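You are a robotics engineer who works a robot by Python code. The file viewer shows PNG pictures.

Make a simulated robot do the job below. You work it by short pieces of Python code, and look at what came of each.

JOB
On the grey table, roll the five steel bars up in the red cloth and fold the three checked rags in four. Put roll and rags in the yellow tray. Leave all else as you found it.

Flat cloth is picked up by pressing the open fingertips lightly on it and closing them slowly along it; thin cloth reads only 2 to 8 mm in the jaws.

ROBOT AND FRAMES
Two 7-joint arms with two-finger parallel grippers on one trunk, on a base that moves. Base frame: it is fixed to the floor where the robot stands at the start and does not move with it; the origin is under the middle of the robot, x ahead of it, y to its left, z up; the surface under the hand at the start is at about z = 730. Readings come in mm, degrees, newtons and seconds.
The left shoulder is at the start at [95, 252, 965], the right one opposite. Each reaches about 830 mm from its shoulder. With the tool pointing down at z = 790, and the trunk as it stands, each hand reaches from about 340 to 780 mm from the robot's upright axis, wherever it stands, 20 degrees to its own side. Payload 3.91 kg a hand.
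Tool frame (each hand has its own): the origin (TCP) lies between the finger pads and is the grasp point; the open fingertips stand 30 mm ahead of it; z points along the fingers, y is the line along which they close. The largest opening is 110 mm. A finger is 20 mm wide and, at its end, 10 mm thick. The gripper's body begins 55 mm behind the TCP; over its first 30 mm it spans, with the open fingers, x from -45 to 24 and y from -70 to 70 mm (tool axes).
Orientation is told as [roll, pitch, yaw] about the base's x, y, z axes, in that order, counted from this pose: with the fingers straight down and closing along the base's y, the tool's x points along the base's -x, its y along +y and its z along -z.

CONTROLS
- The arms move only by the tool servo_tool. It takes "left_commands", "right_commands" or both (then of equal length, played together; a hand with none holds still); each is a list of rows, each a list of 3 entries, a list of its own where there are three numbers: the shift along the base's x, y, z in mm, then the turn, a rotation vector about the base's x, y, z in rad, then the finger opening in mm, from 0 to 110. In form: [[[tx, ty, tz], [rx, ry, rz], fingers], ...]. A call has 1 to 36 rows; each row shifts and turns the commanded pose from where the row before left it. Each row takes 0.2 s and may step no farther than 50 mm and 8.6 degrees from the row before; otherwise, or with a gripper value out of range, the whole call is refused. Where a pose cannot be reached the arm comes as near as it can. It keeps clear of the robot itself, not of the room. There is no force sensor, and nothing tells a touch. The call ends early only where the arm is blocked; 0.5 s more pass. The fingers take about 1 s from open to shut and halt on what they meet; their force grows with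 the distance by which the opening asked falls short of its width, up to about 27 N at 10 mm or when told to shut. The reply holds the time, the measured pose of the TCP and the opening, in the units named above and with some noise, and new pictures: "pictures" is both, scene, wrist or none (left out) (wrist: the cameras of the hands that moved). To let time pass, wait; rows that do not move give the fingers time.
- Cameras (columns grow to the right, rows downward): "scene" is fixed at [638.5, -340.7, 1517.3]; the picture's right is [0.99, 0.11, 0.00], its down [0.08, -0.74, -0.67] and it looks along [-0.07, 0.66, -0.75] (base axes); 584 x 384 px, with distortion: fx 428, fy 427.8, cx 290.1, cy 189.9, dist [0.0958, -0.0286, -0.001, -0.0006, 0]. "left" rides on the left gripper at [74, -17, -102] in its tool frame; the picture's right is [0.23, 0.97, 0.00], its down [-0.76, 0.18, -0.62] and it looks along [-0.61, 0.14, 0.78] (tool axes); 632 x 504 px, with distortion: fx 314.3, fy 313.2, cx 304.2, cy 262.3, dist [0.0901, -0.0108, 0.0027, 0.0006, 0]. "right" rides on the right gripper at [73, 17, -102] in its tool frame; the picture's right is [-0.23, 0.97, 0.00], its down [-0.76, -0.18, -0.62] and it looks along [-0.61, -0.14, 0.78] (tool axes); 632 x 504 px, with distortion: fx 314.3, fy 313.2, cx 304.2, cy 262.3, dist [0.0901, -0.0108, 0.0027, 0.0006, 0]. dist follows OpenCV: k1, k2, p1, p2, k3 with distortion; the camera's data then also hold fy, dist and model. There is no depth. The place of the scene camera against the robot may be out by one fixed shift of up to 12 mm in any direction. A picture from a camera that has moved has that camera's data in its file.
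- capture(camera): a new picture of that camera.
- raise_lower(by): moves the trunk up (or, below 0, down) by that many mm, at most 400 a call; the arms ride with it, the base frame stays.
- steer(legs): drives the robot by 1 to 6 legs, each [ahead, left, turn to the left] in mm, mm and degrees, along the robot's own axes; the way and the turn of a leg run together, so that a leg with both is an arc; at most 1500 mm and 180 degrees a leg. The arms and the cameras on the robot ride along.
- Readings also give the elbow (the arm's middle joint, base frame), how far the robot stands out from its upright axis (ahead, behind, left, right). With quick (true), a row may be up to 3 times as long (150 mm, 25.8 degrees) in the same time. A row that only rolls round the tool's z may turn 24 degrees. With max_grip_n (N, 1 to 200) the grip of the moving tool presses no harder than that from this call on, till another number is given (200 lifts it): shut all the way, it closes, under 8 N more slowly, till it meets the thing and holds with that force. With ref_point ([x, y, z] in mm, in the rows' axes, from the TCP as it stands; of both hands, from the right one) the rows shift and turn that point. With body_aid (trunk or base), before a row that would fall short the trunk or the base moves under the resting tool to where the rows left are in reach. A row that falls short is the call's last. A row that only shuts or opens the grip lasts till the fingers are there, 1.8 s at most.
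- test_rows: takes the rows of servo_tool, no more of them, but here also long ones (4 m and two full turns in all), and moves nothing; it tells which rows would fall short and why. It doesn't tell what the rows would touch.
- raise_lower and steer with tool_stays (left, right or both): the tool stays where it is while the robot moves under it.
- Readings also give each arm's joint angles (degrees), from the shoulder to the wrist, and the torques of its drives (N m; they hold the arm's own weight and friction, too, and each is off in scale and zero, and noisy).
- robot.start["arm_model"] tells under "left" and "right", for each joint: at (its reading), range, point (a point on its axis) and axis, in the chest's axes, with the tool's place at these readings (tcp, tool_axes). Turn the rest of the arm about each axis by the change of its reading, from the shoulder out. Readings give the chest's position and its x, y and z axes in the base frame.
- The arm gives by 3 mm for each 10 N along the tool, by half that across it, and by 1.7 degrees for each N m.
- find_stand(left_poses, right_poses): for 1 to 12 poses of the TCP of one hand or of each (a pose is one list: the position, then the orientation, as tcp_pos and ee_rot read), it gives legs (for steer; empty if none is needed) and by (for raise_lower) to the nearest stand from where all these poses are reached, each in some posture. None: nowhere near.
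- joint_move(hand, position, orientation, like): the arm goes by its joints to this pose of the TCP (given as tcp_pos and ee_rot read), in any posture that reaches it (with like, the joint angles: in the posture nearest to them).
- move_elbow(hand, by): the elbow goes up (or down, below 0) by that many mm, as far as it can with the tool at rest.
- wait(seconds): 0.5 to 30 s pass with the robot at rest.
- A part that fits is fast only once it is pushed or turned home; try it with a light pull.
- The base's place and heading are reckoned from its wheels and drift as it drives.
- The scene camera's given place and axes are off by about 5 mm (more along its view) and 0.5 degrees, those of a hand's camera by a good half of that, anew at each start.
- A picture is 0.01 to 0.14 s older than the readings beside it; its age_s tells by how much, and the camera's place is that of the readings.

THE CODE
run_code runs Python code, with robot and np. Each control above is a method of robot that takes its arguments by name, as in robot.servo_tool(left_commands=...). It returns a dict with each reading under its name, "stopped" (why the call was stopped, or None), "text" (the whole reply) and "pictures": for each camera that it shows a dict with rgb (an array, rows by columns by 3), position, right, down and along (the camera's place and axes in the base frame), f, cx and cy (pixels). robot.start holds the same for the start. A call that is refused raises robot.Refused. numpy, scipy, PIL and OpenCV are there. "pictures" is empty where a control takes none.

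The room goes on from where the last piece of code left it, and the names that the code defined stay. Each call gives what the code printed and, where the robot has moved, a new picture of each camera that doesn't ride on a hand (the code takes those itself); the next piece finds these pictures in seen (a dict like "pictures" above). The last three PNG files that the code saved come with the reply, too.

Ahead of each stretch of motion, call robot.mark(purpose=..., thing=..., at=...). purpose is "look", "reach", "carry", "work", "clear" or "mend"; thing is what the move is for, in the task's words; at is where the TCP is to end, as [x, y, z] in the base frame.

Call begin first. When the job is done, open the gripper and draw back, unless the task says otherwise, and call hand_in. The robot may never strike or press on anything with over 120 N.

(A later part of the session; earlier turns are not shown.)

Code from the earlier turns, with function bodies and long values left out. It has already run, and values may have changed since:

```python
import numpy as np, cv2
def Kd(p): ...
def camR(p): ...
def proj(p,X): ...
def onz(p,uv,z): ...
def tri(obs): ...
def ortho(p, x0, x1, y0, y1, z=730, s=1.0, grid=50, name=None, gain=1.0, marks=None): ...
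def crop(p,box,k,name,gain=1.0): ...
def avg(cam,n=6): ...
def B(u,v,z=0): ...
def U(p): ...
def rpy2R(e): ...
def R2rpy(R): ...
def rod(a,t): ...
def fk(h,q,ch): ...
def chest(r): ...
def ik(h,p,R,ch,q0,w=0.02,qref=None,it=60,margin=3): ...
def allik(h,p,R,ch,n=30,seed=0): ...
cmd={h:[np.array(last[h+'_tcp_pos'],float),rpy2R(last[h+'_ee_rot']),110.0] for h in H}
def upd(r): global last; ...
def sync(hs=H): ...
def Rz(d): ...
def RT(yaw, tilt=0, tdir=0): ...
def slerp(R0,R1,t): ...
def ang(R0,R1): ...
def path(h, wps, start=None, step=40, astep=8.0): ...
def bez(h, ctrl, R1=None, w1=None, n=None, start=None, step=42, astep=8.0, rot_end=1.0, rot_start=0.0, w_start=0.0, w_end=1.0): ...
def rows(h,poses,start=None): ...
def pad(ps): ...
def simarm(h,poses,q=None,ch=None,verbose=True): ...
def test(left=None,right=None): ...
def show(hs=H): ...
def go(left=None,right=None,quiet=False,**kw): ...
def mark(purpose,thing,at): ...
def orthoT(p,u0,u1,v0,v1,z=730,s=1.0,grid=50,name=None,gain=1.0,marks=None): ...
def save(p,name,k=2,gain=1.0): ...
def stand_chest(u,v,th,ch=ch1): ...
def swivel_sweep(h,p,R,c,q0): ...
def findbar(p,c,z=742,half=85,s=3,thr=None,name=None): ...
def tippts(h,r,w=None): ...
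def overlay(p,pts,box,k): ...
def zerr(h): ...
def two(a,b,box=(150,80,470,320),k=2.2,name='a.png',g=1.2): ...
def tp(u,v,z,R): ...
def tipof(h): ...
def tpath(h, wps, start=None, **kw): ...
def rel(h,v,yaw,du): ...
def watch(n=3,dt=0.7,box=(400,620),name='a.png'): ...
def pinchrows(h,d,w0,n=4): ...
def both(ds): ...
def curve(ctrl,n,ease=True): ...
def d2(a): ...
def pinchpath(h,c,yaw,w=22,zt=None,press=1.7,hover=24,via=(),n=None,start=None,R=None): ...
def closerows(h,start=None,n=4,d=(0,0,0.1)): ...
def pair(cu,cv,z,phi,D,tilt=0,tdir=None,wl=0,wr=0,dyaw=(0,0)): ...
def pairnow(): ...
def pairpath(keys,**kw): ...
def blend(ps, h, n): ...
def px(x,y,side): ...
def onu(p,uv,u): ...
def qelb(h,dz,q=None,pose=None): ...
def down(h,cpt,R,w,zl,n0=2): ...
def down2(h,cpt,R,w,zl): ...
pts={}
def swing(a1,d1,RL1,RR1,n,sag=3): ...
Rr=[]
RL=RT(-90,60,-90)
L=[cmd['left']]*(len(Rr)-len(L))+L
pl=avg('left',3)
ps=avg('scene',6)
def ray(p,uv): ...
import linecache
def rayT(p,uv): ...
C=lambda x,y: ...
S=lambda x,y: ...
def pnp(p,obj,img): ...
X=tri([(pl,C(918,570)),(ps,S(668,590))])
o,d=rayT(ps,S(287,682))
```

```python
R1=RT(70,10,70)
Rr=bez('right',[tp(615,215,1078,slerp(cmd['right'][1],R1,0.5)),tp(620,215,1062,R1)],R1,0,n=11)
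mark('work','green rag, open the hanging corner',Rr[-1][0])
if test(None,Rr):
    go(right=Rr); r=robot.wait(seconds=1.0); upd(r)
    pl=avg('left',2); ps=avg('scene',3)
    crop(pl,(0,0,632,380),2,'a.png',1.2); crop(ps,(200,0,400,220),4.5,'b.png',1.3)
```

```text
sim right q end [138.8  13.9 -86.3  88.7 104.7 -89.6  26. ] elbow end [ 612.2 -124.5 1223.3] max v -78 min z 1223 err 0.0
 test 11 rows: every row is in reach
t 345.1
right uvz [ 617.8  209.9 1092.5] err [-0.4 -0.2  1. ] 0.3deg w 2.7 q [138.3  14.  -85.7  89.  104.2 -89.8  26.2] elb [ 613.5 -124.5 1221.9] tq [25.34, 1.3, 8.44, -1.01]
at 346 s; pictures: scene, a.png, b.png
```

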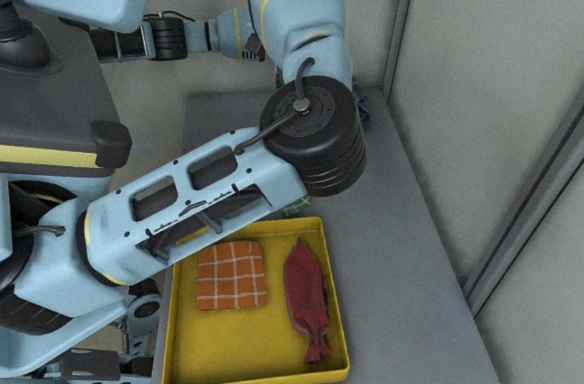

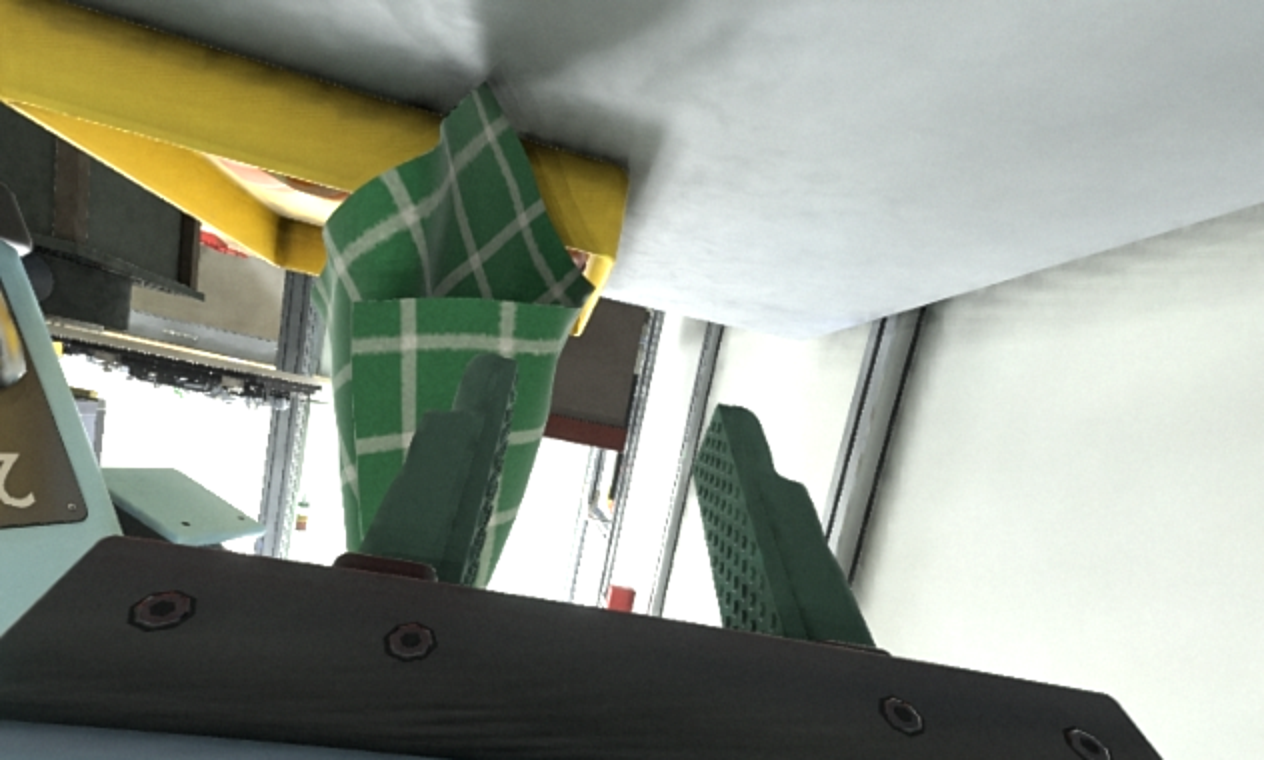

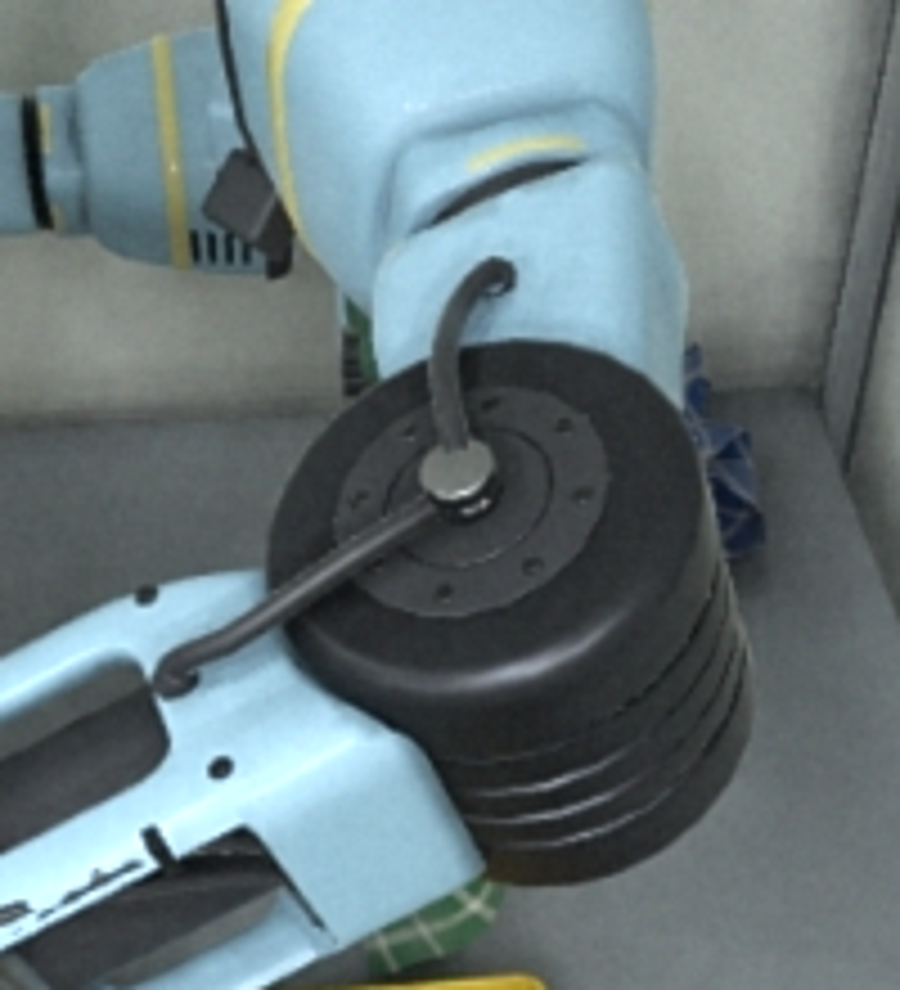

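```python
pl=avg('left',3); crop(pl,(140,30,320,290),4.5,'a.png',1.5)
```

```text
at 346 s; pictures: a.png
```

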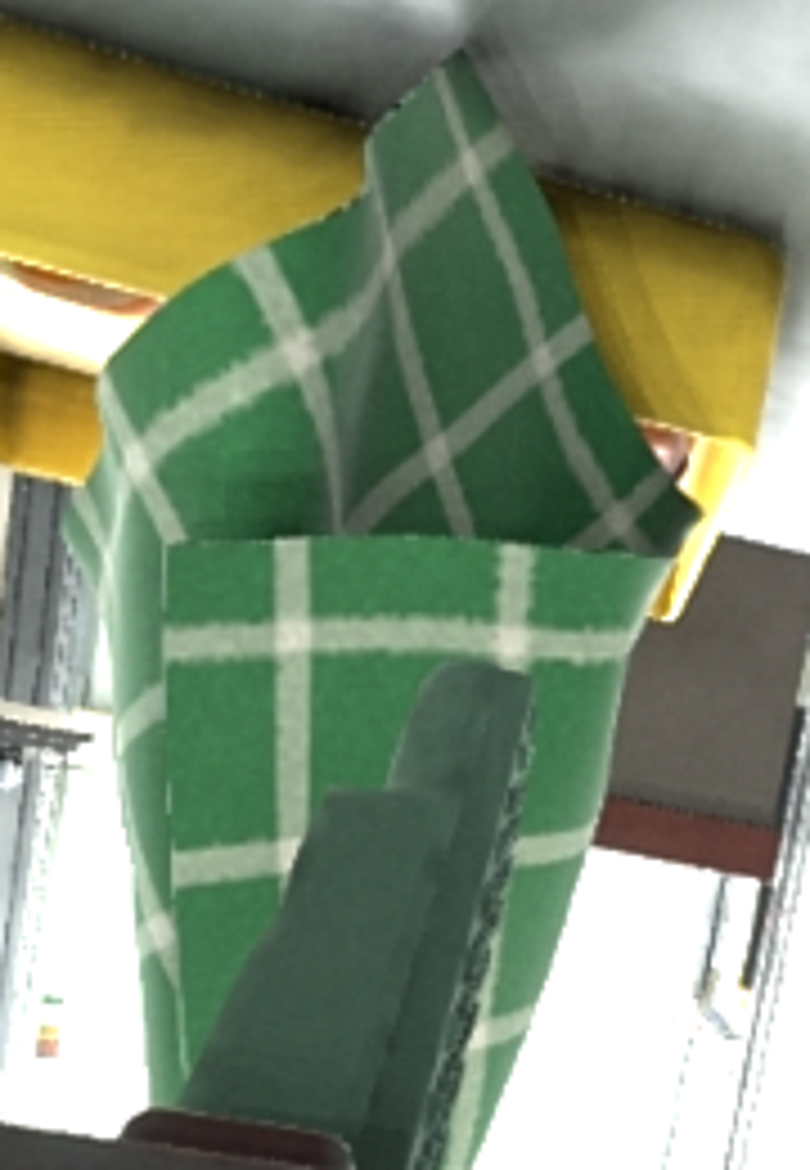

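```python
C=lambda x,y:(140+x/4.5-0.5,30+y/4.5-0.5)
obj=[(0,0),(21,0),(60.3,0),(0,15),(21,15),(60.3,15),(0,54.3),(21,54.3)]
img=[C(165,545),C(292,538),C(517,545),C(165,645),C(292,635),C(513,643),C(172,872),C(292,860)]
print(pnp(pl,obj,img))
o,d=rayT(pl,C(165,545)); print([(o+d*(v-o[1])/d[1]).round(0).tolist() for v in (290,270,250,230)])
# cloth behind: two crossings one pitch apart on the lower edge line
for a,b in ((C(135,467),C(300,353)),(C(135,467),C(160,935)),(C(470,165),C(388,255)),(C(470,165),C(540,365))):
    o,d1=rayT(pl,a); o,d2_=rayT(pl,b); an=np.arccos(d1@d2_); print('max dist if one pitch',39.3/an, (o+d1*39.3/an).round(0))
print(onz(pl,C(462,50),731), U(onz(pl,C(462,50),731)))
```

```text
[(array([580., 282., 850.]), array([ 0.8, -0.6, -0.2]), array([ 0.1, -0.3,  0.9]), 1.1885282965279642), (array([572., 247., 848.]), array([ 0.9,  0.3, -0.2]), array([0.2, 0.2, 1. ]), 1.27631876006588)]
[[583.0, 290.0, 853.0], [577.0, 270.0, 850.0], [571.0, 250.0, 848.0], [566.0, 230.0, 846.0]]
max dist if one pitch 327.7313830922181 [550. 202. 829.]
max dist if one pitch 139.22152642731422 [606. 380. 857.]
max dist if one pitch 572.6234271488107 [573. -19. 676.]
max dist if one pitch 370.0426771003836 [599. 168. 747.]
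[549.9 290.1 731. ] [595.8 177.8 731. ]
at 346 s; pictures: none, as the robot has not moved
```

```python
R1=RT(35,10,35); RL=RT(-48,68,-48)
Rr=bez('right',[tp(650,220,1068,R1),tp(680,225,1062,R1)],R1,0,n=8)
L=bez('left',[tp(640,375,875,RL),tp(615,358,872,RL)],RL,44,n=8)
mark('reach','green rag, second corner',L[-1][0])
if test(L,Rr):
    go(L,Rr); r=robot.wait(seconds=1.0); upd(r)
    pl=avg('left',2); ps=avg('scene',3)
    crop(pl,(120,0,500,330),3,'a.png',1.3)
```

```text
sim left q end [ 73.5  58.5 -58.8 105.9 116.9 -31.6 -56.4] elbow end [184.5 599.5 981.8] max v 599 min z 974 err 0.1
 sim right q end [140.2   9.1 -91.3  75.5 102.  -90.9  51.3] elbow end [ 603.7  -98.4 1230.5] max v -98 min z 1224 err 0.0
 test 8 rows: every row is in reach
t 348.4
left uvz [595.5 377.2 883.6] err [-0.9 -1.5  0.4] 0.3deg w 43.8 q [ 73.2  58.4 -58.6 106.2 115.9 -31.7 -55.4] elb [184.9 599.5 981.9] tq [11.53, 5.21, 9.01, 2.86]
right uvz [ 676.   222.  1092.3] err [0.3 0.  0.8] 0.3deg w 2.7 q [140.2   9.1 -91.5  75.6 102.  -90.8  51.2] elb [ 603.6  -98.  1231.9] tq [25.36, 1.64, 8.32, -2.31]
at 349 s; pictures: scene, a.png
```

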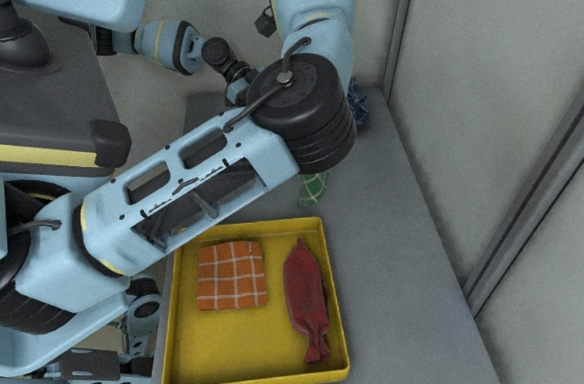

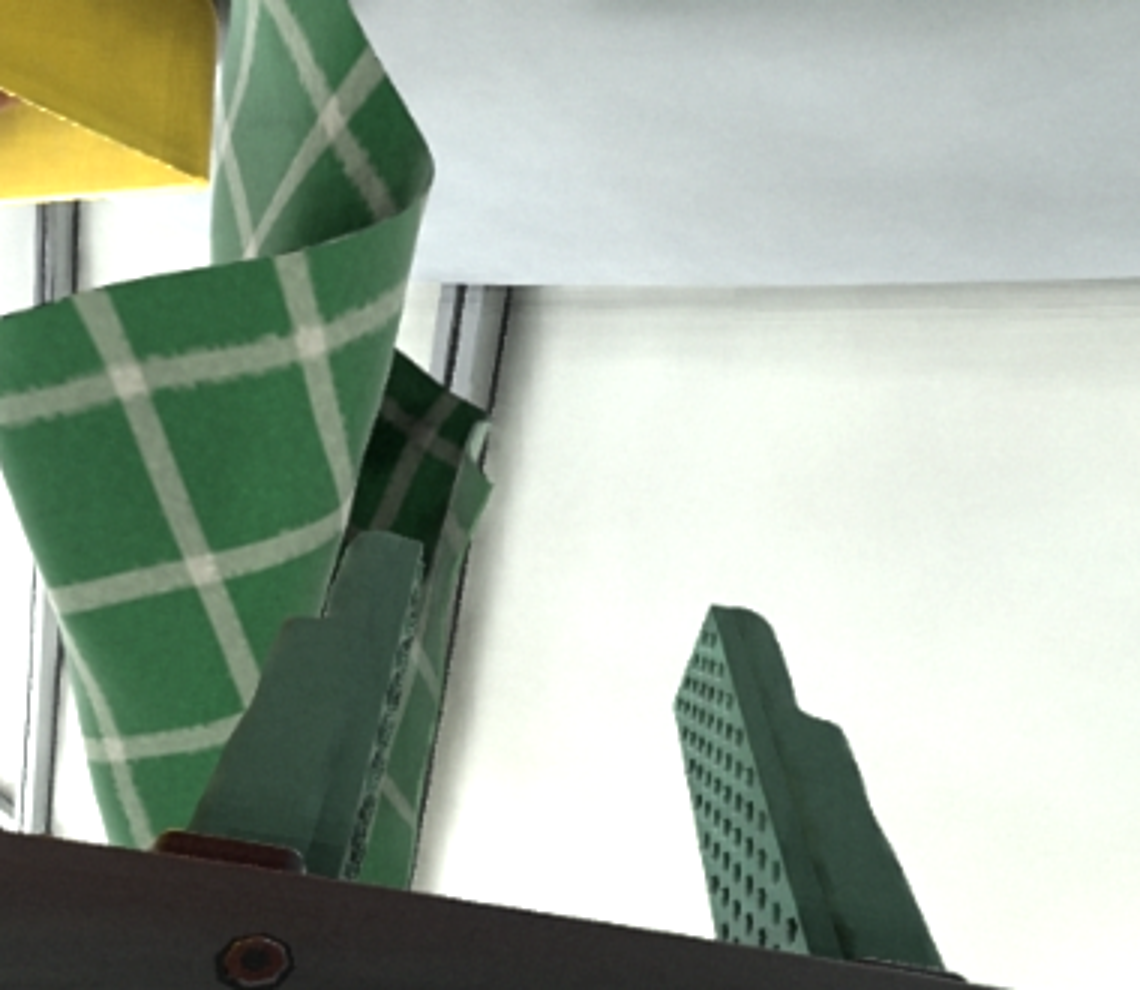

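```python
pl=avg('left',4); crop(pl,(220,100,320,300),6.5,'a.png',1.7)
for nm,uv in (('a',(276.5,150)),('b',(283.5,161))):
    o,d=rayT(pl,uv); print(nm,[(o+d*t).round(0).tolist() for t in (200,230,260,290)])
print(tipof('left'))
```

```text
a [[633.0, 307.0, 845.0], [652.0, 285.0, 844.0], [672.0, 263.0, 842.0], [692.0, 240.0, 841.0]]
b [[637.0, 311.0, 850.0], [657.0, 289.0, 850.0], [677.0, 267.0, 849.0], [698.0, 245.0, 848.0]]
[615. 358. 872.]
at 350 s; pictures: a.png
```

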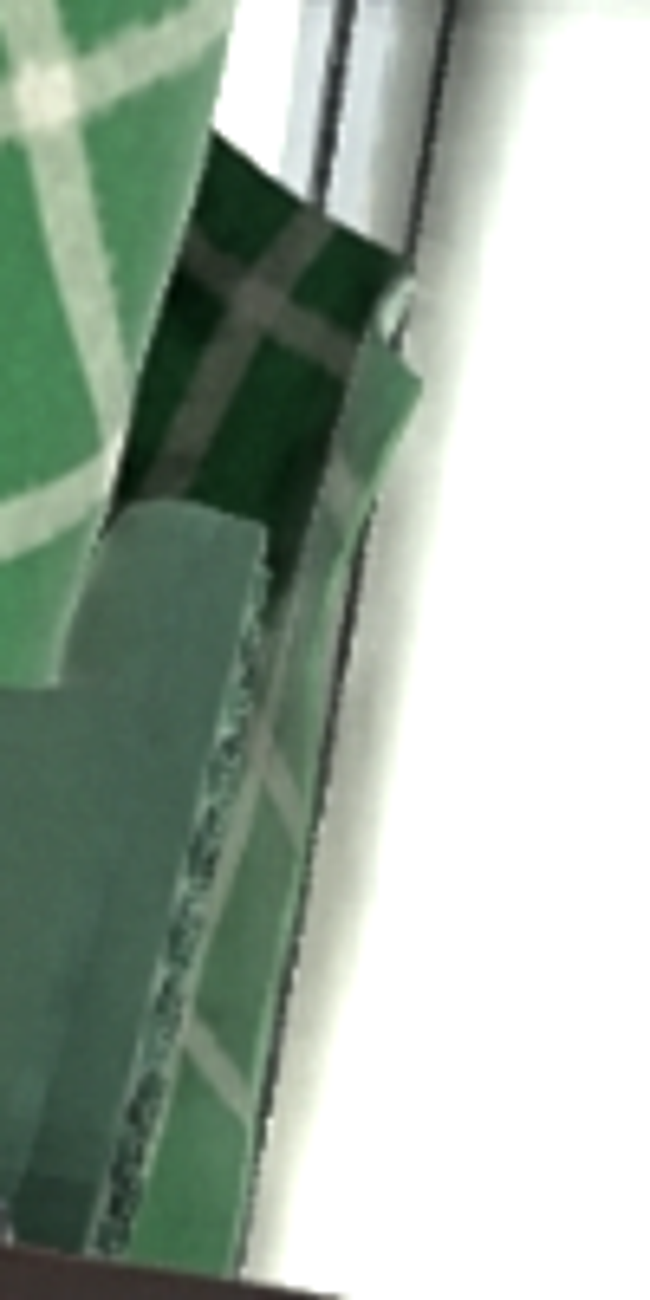

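```python
pl1=pl; RL=RT(-52,68,-52)
L=path('left',[(tp(643,313,876,RL),RL,36,3),(None,None,36,1)])
go(L)
pl=avg('left',3); crop(pl,(230,80,370,280),6,'a.png',1.7)
print(proj(pl,B(662,283,849)))
```

```text
t 351.3
left uvz [625.2 333.1 887.6] err [-0.7 -1.8  0.4] 0.4deg w 36.3 q [ 78.4  50.5 -62.1 102.3 112.3 -33.9 -52.4] elb [229.9 583.4 971.1] tq [12.78, 4.09, 8.77, 3.26]
[307.4 155.1]
at 351 s; pictures: scene, a.png
```

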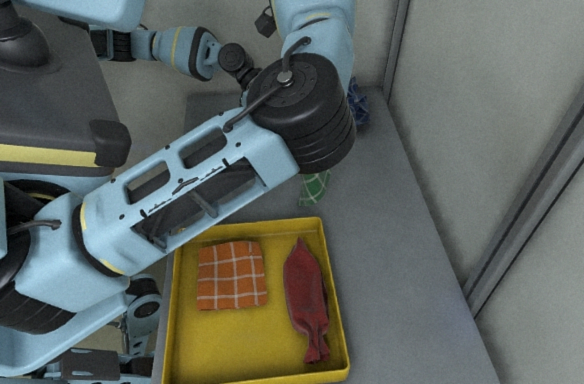

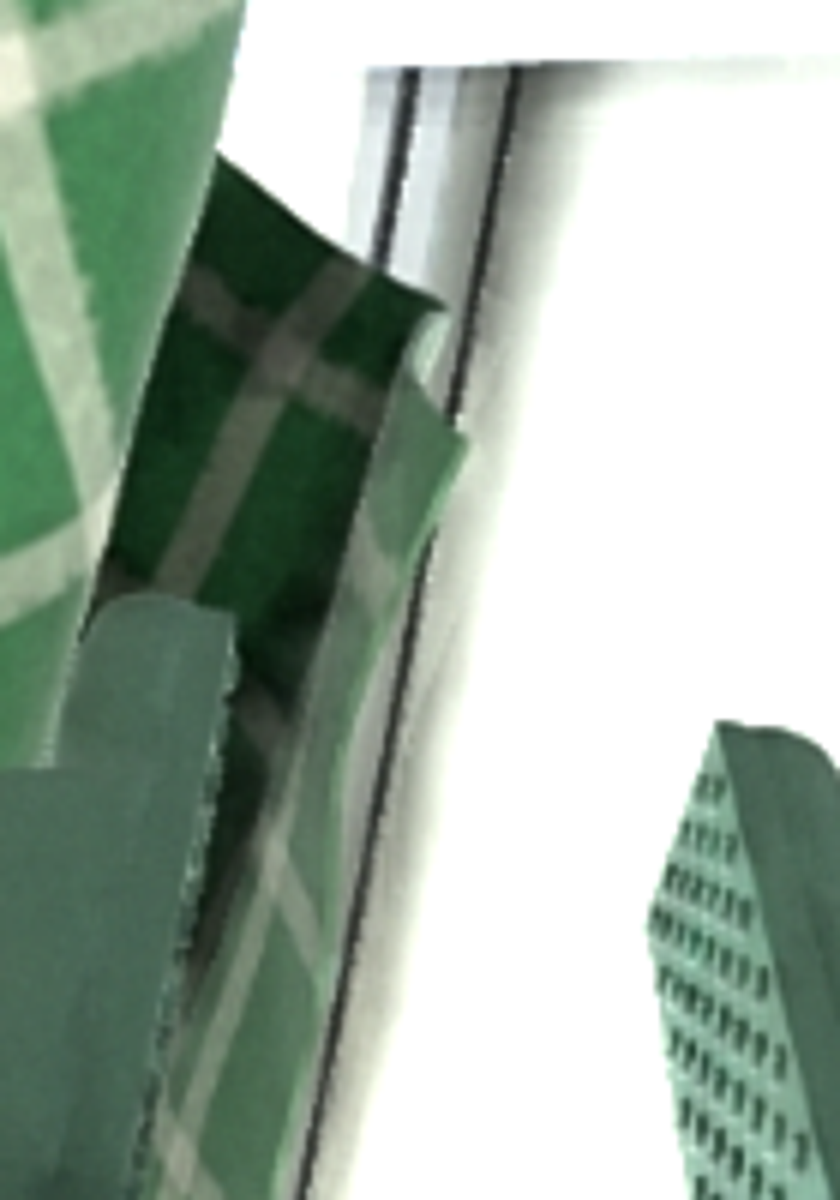

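```python
C1=lambda x,y:(220+x/6.5-0.5,100+y/6.5-0.5); C2=lambda x,y:(230+x/6-0.5,80+y/6-0.5)
for nm,a,b in (('corner',C1(421,378),C2(467,438)),('e15',C1(355,522),C2(398,598)),('e54',C1(302,842),C2(328,985)),('x54',C1(260,755),C2(272,862)),('back',C1(255,305),C2(285,367))):
    X=tri([(pl1,a),(pl,b)]); pts[nm]=U(X[0]); print(nm,pts[nm].round(0),np.round(X[1][0],1))
print(np.linalg.norm(pts['e54']-pts['e15']),np.linalg.norm(pts['e54']-pts['corner']))
```

```text
corner [668. 277. 847.] 0.4
e15 [638. 305. 862.] 0.2
e54 [645. 297. 896.] 0.3
x54 [653. 277. 891.] 0.7
back [674. 239. 842.] 0.3
35.83689443965205 57.91234647495377
at 351 s; pictures: none, as the robot has not moved
```

```python
o,d=rayT(pl,C2(398,598)); print('e15',(o+d*180).round(0),'cam',o.round(0))
L=path('left',[(tp(653,294,866,RL),RL,34,1),(tp(671,267,862,RL),RL,32,2),(None,None,32,1)]); L.append((L[-1][0],RL,0))
go(L,max_grip_n=14)
pl=avg('left',3); crop(pl,(200,60,400,290),5,'a.png',1.7)
```

```text
e15 [655. 285. 863.] cam [536. 420. 859.]
t 354.5
left uvz [653.2 286.8 873.7] err [-0.6 -2.1  0.5] 0.1deg w 2.1 q [ 81.6  43.2 -67.7  99.1 105.5 -29.3 -46.3] elb [268.4 562.5 961.1] tq [14.08, 2.14, 8.6, 3.07]
at 355 s; pictures: scene, a.png
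```

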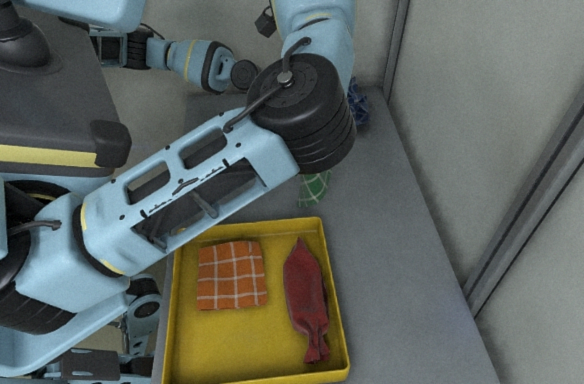

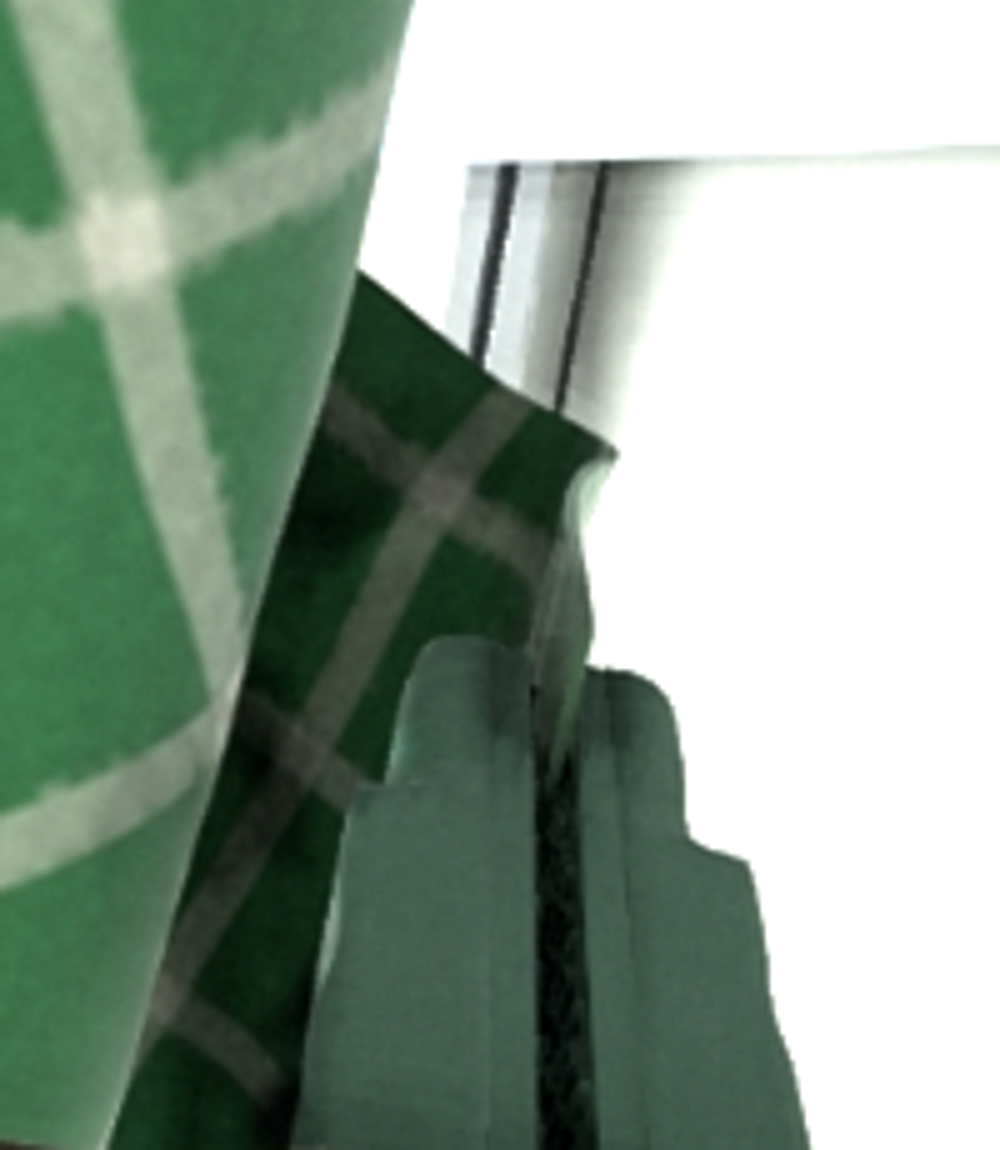

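```python
OFF=np.array([9.,-5,0])
L,Rr=swing((690,432,1005),(28,-195,-8),RT(-90),RT(0),12)
mark('work','green rag, hang it flat by two corners',L[-1][0])
ok=test(L,Rr); q,E,_=simarm('left',L,verbose=False); print(E[:,1].round(0))
if ok and E[:,1].max()<603:
    go(L,Rr)
    pl=avg('left',2); pr=avg('right',2)
    two(pl,pr,box=(0,0,632,400),k=1.4,name='c.png',g=1.1)
```

```text
sim left q end [ 128.    23.4  -85.4   60.5   93.3 -101.2  -71.7] elbow end [ 394.9  498.2 1163.5] max v 572 min z 983 err 0.0
 sim right q end [133.3   0.6 -96.9  52.4 105.5 -93.5  70.8] elbow end [ 599.2  -47.7 1190.2] max v -48 min z 1190 err 0.2
 test 12 rows: every row is in reach
[569. 571. 572. 570. 566. 561. 553. 544. 534. 523. 511. 498.]
t 357.5
left uvz [ 689.3  429.7 1035.5] err [-0.7 -2.3  0.5] 0.1deg w 2.1 q [ 127.8   23.4  -84.6   61.1   92.7 -101.7  -71.2] elb [ 395.4  498.7 1161.9] tq [19.57, -0.96, 7.35, -0.57]
right uvz [ 726.9  232.2 1028.2] err [-0.1  0.2  1.2] 0.2deg w 2.7 q [133.5   0.6 -96.6  52.3 105.2 -93.8  70.9] elb [ 599.2  -47.4 1190.1] tq [29.54, 1.44, 6.53, -1.76]
at 358 s; pictures: scene, c.png
```

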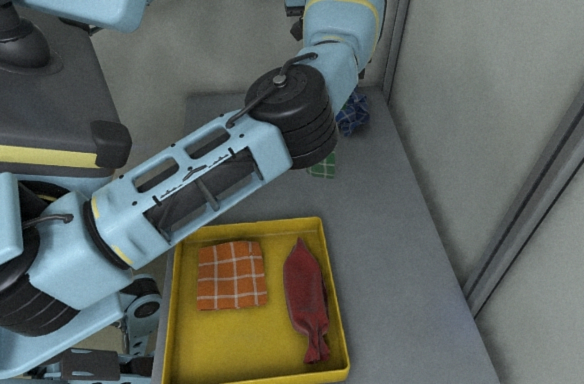

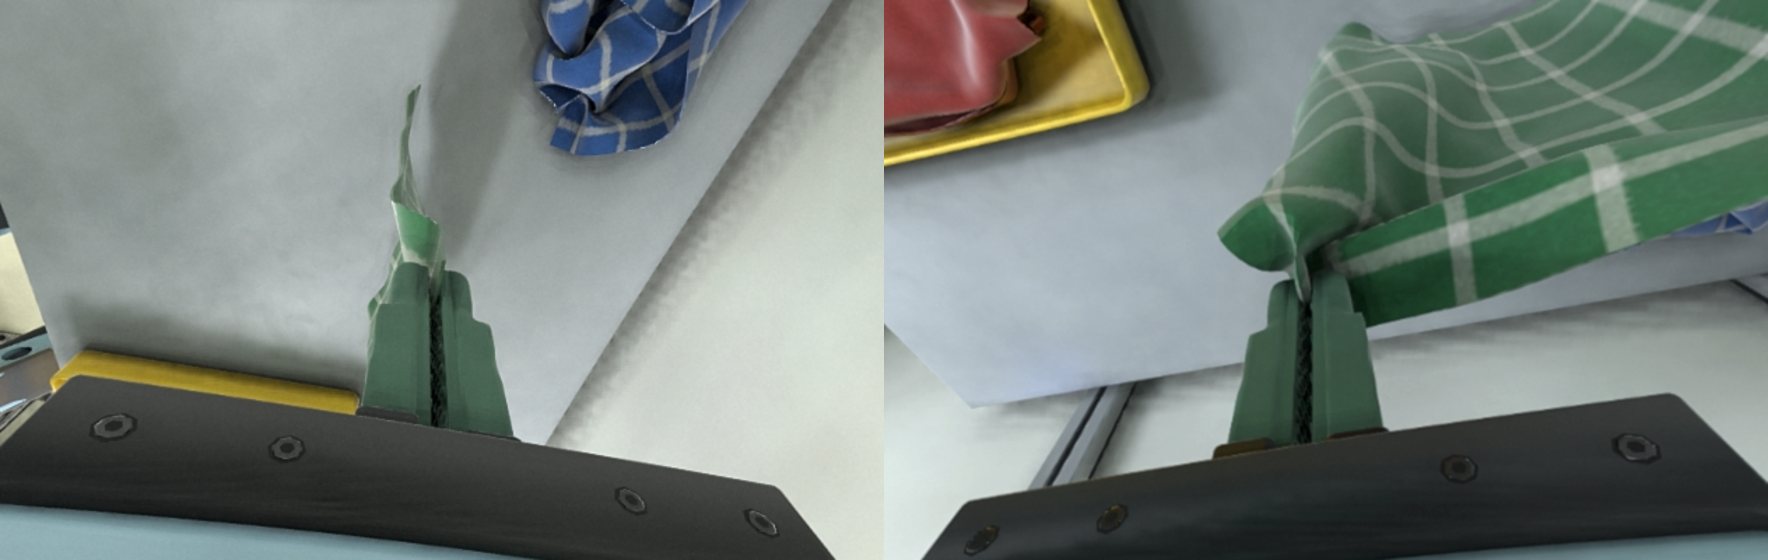

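```python
ks=[(688,996),(681,983),(667,967),(645,946),(619,924),(591,900),(563,877),(535,856),(515,843),(505,838)]
L=[(tp(u,432,z,RT(-90)),RT(-90),0) for u,z in ks]; Rr=[(tp(*(np.array([u+28,237,z-8])+OFF),RT(0)),RT(0),0) for u,z in ks]
mark('work','green rag, first fold',L[-1][0])
ok=test(L,Rr); q,E,_=simarm('left',L,verbose=False); print(E[:,1].round(0))
for dz in (-60,-100):
    q,e,er=qelb('left',dz); print(dz,q,e,er); simarm('left',L,q=q)
```

```text
sim left q end [111.5  54.9 -90.1 114.3  83.5 -86.1 -49.8] elbow end [ 251.8  606.8 1082.3] max v 607 min z 1082 err 0.1
 sim right q end [ 123.6    2.9 -105.3   94.1   93.7  -74.7  109.6] elbow end [ 613.2  -57.7 1129.2] max v -50 min z 1129 err 0.0
 test 10 rows: every row is in reach
[502. 510. 524. 542. 559. 575. 587. 598. 604. 607.]
-60 [ 115.5   19.6  -58.4   61.2   71.  -114.5  -73.1] [ 409.8  485.1 1106.2] 1.343018215867255
 sim left q end [  84.2   49.7  -55.6  114.3   72.4 -104.4  -53.7] elbow end [246.4 586.4 990.7] max v 586 min z 991 err 0.1
-100 [ 114.5   19.8  -57.2   62.2   70.  -114.5  -72.9] [ 408.8  486.3 1101.2] 11.83069769246631
 sim left q end [  83.2   49.2  -54.2  114.3   71.8 -105.2  -54. ] elbow end [246.5 584.6 986.5] max v 585 min z 986 err 0.0
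at 358 s; pictures: scene
```

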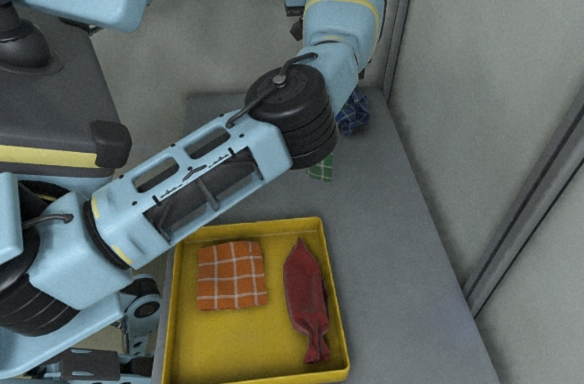

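```python
r=robot.move_elbow(hand='left',by=-35); upd(r)
q,E,_=simarm('left',L)
if E[:,1].max()<603:
    go(L,Rr)
    pl=avg('left',3); pr=avg('right',3)
    two(pl,pr,box=(0,0,632,400),k=1.4,name='c.png',g=1.1)
    orthoT(pl,490,730,250,490,z=730,s=3.5,name='a.png',gain=1.2); orthoT(pr,500,740,150,480,z=730,s=3,name='b.png',gain=1.2)
```

```text
sim left q end [ 97.5  53.6 -72.8 114.3  78.4 -94.8 -51.2] elbow end [ 247.7  601.3 1038.3] max v 601 min z 1038 err 0.1
t 363.4
left uvz [503.8 429.4 868.3] err [-1.2 -2.6  0.3] 0.2deg w 2.1 q [101.4  54.1 -77.8 114.7  79.9 -92.4 -50.1] elb [ 249.9  602.9 1051. ] tq [13.37, 1.66, 8.78, 1.41]
right uvz [541.8 232.3 861.3] err [-0.2  0.3  1.3] 0.3deg w 2.7 q [ 123.8    2.8 -105.5   94.2   93.7  -74.5  109.6] elb [ 612.6  -57.2 1131. ] tq [24.17, 0.7, 8.57, -0.96]
at 364 s; pictures: scene, c.png, a.png, b.png
```

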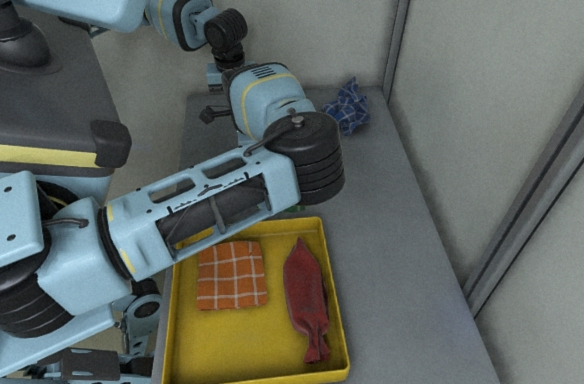

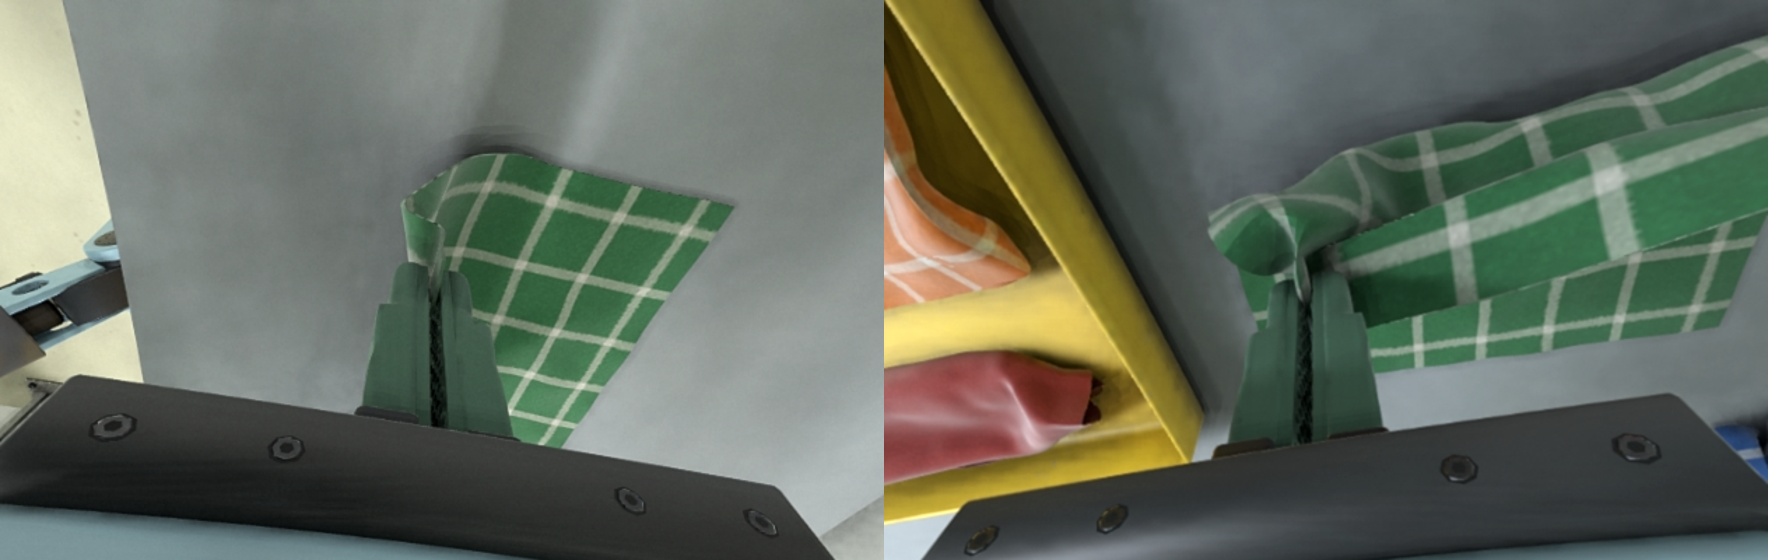

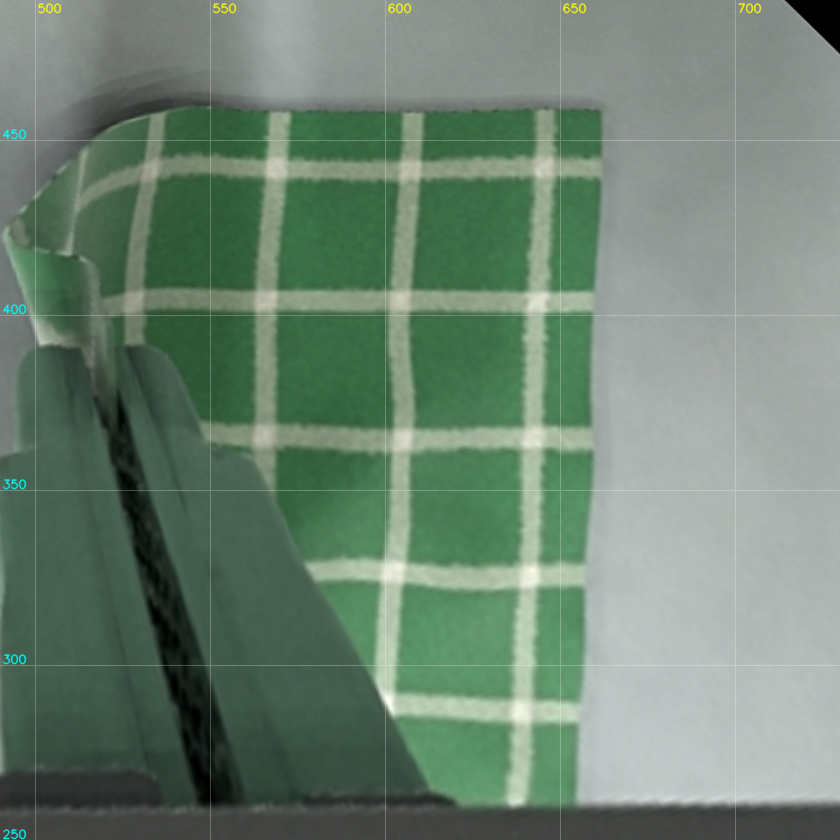

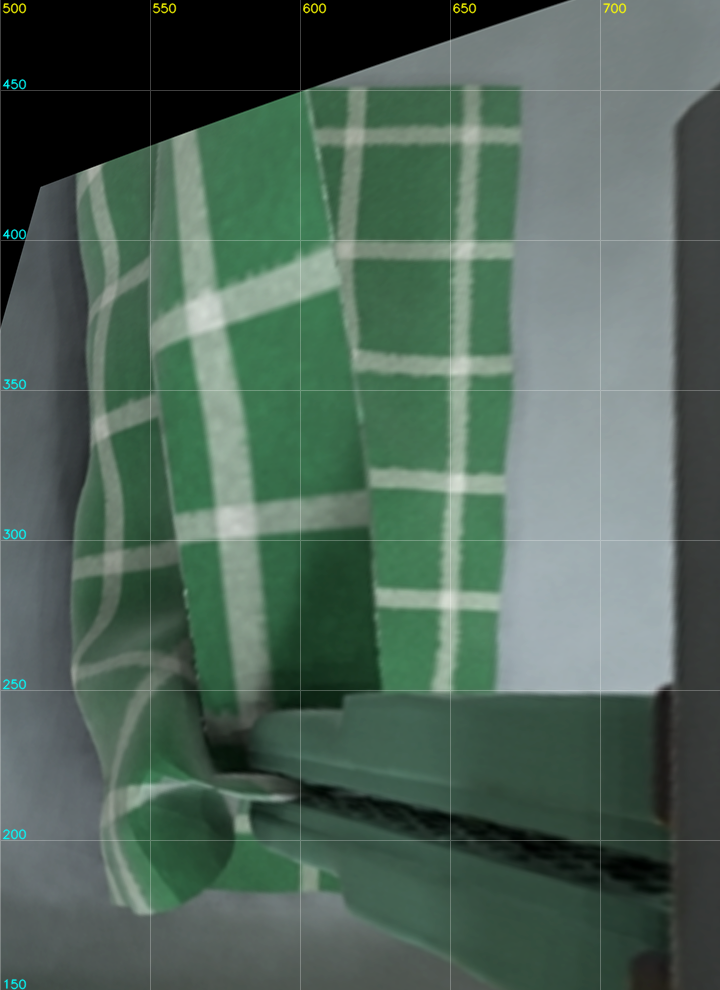

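```python
ks=[(516,836),(538,831),(566,820),(594,802),(618,780),(633,760),(640,748)]
L=[];Rr=[]
for u,z in ks:
    f=(u-505)/(642-505); Ra=RT(-90-2*f,16*f,178); Rb=RT(-2*f)
    L.append((tp(u,432+9*f,z,Ra),Ra,0)); Rr.append((tp(u+37-27*f,232+5*f,z-8*(1-f),Rb),Rb,0))
L.append(L[-1]); Rr.append(Rr[-1])
if test(L,Rr):
    go(L,Rr)
    pl=avg('left',3); pr=avg('right',3)
    two(pl,pr,box=(0,0,632,340),k=1.4,name='c.png',g=1.1)
    orthoT(pl,500,720,320,490,z=731,s=3.8,name='a.png',gain=1.2); orthoT(pr,530,710,150,340,z=731,s=4,name='b.png',gain=1.2)
```

```text
sim left q end [101.9  19.7 -84.3  51.8  80.4 -95.5 -79.1] elbow end [ 399.5  477.9 1019.4] max v 599 min z 1019 err 0.1
 sim right q end [ 113.9    1.4 -109.3   69.2   92.1  -70.1   89.6] elbow end [ 608.7  -50.7 1071.6] max v -51 min z 1072 err 0.0
 test 8 rows: every row is in reach
t 365.5
left uvz [647.1 438.1 777.1] err [-1.  -2.4  0.2] 0.3deg w 2.1 q [101.3  19.8 -82.8  52.5  79.2 -96.1 -79. ] elb [ 398.6  477.7 1016.1] tq [19.55, -0.33, 6.19, 1.12]
right uvz [650.3 237.5 778.9] err [-0.1  0.6  1. ] 0.4deg w 2.7 q [ 113.6    1.5 -108.7   69.3   91.2  -70.5   89.8] elb [ 608.6  -51.3 1071. ] tq [28.18, -0.8, 8.41, -0.25]
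at 365 s; pictures: scene, c.png, a.png, b.png
```

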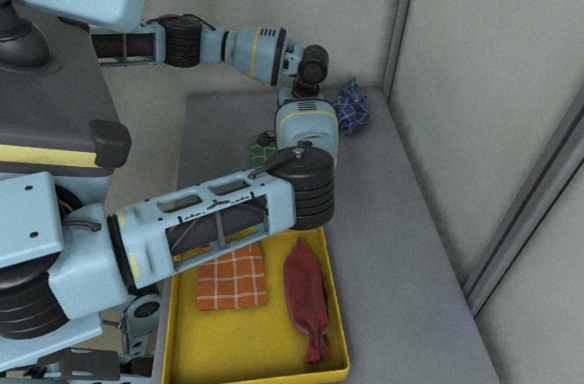

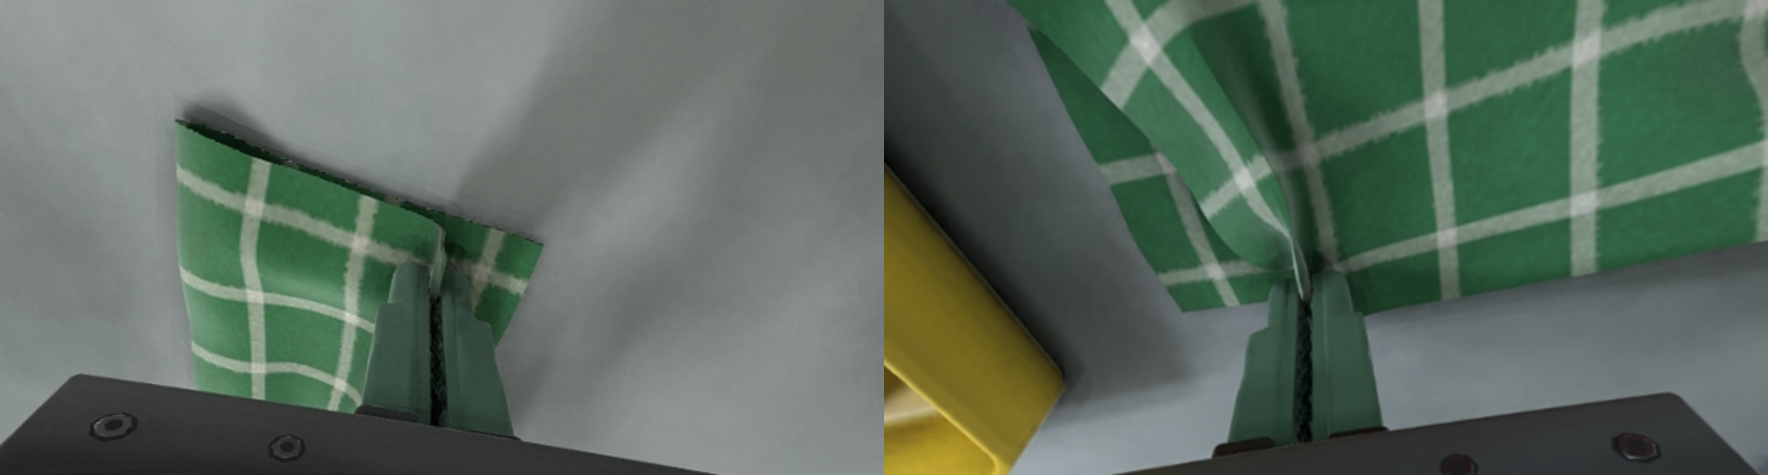

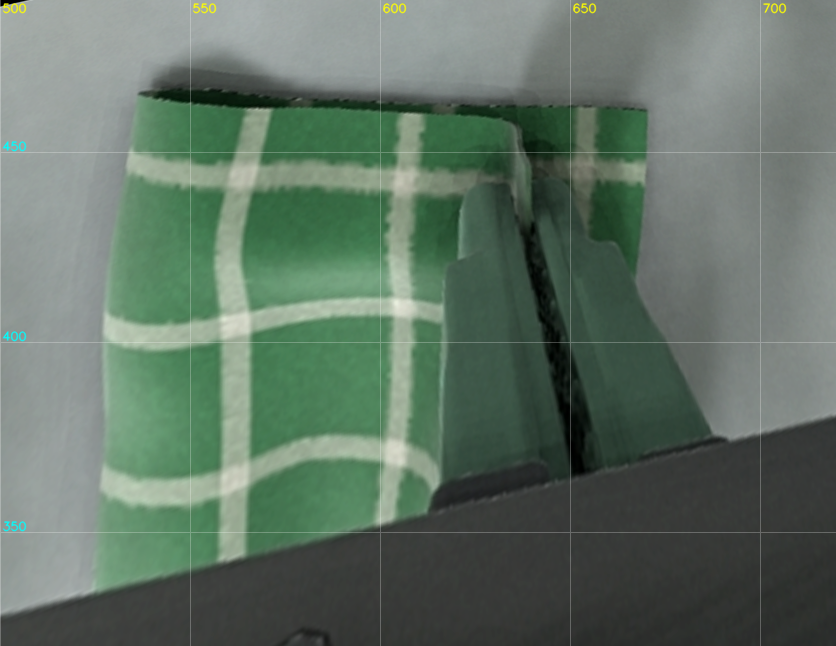

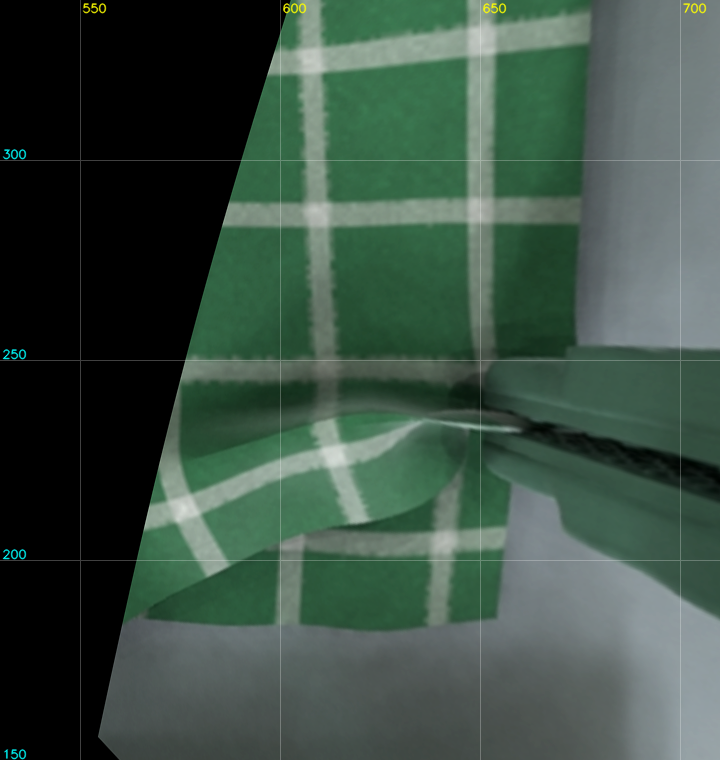

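```python
Rb=RT(-5); Ra=RT(-95,16,175); Ra2=RT(-95,8,175)
Rr=[(tp(645,230,742,Rb),Rb,0),(tp(644.5,231,735,Rb),Rb,0),(tp(644.5,235,729.5,Rb),Rb,0),(tp(644.5,235,729.2,Rb),Rb,0)]
for f in (0.25,0.5,0.75,1): Rr.append((tp(644.5-2*f,235-26*f,729.2,Rb),Rb,3+42*f))
Rr+=[(tp(642.5,208,729.6,Rb),Rb,46),(tp(642.5,208,745,Rb),Rb,47)]
L=[(tp(643,441,743,Ra),Ra,0),(tp(645,441,739,Ra),Ra,0),(tp(646,441,738,Ra),Ra,0),(tp(646,441,738,Ra),Ra,0),
   (tp(648,441,739,Ra),Ra,10),(tp(652,441,740,Ra),Ra,20),(tp(658,441,741,Ra),Ra,26),(tp(668,441,743,Ra2),Ra2,28),(tp(676,440,752,Ra2),Ra2,30),(tp(678,436,775,Ra2),Ra2,32)]
L2=bez('left',[B(665,420,850),B(600,350,850),B(592,326,830)],RT(-5),100,n=12,start=L[-1],w_start=0.3)
Rr2=bez('right',[B(645,200,860),B(700,40,930),B(745,-150,930)],RT(90),50,n=12,start=Rr[-1])
if test(L+L2,Rr+Rr2):
    go(L,Rr,quiet=True,max_grip_n=200)
    mark('reach','green rag, middle of the doubled strip',L2[-1][0])
    go(L2,Rr2)
    pl=avg('left',3); ps=avg('scene',5)
    crop(pl,(0,0,632,360),2,'c.png',1.1)
    orthoT(pl,490,710,150,490,z=732,s=3,name='a.png',gain=1.2); orthoT(ps,490,710,140,480,z=732,s=3,name='b.png',gain=1.4)
```

```text
sim left q end [ 96.6  30.  -75.7  97.6  71.2 -95.   39.9] elbow end [ 354.6  522.5 1002.9] max v 528 min z 1003 err 0.1
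 sim right q end [ 132.2   64.1 -105.5  103.6   94.8  -85.3  -32. ] elbow end [ 557.5 -394.  1142.8] max v -51 min z 1059 err 0.1
 test 22 rows: every row is in reach
t 371.2
left uvz [591.  323.9 830.1] err [-1.  -2.1  0.1] 0.2deg w 99.9 q [ 98.   30.2 -77.4  98.   72.4 -93.8  40.8] elb [ 355.7  523.9 1007.9] tq [15.87, 0.22, 8.7, 1.98]
right uvz [ 744.7 -149.3  931.6] err [-0.3  0.7  1.6] 0.3deg w 52.5 q [ 133.3   63.9 -106.4  103.6   95.3  -85.2  -32.3] elb [ 557.3 -393.6 1145.1] tq [19.87, -2.8, 8.39, -0.73]
at 371 s; pictures: scene, c.png, a.png, b.png
```

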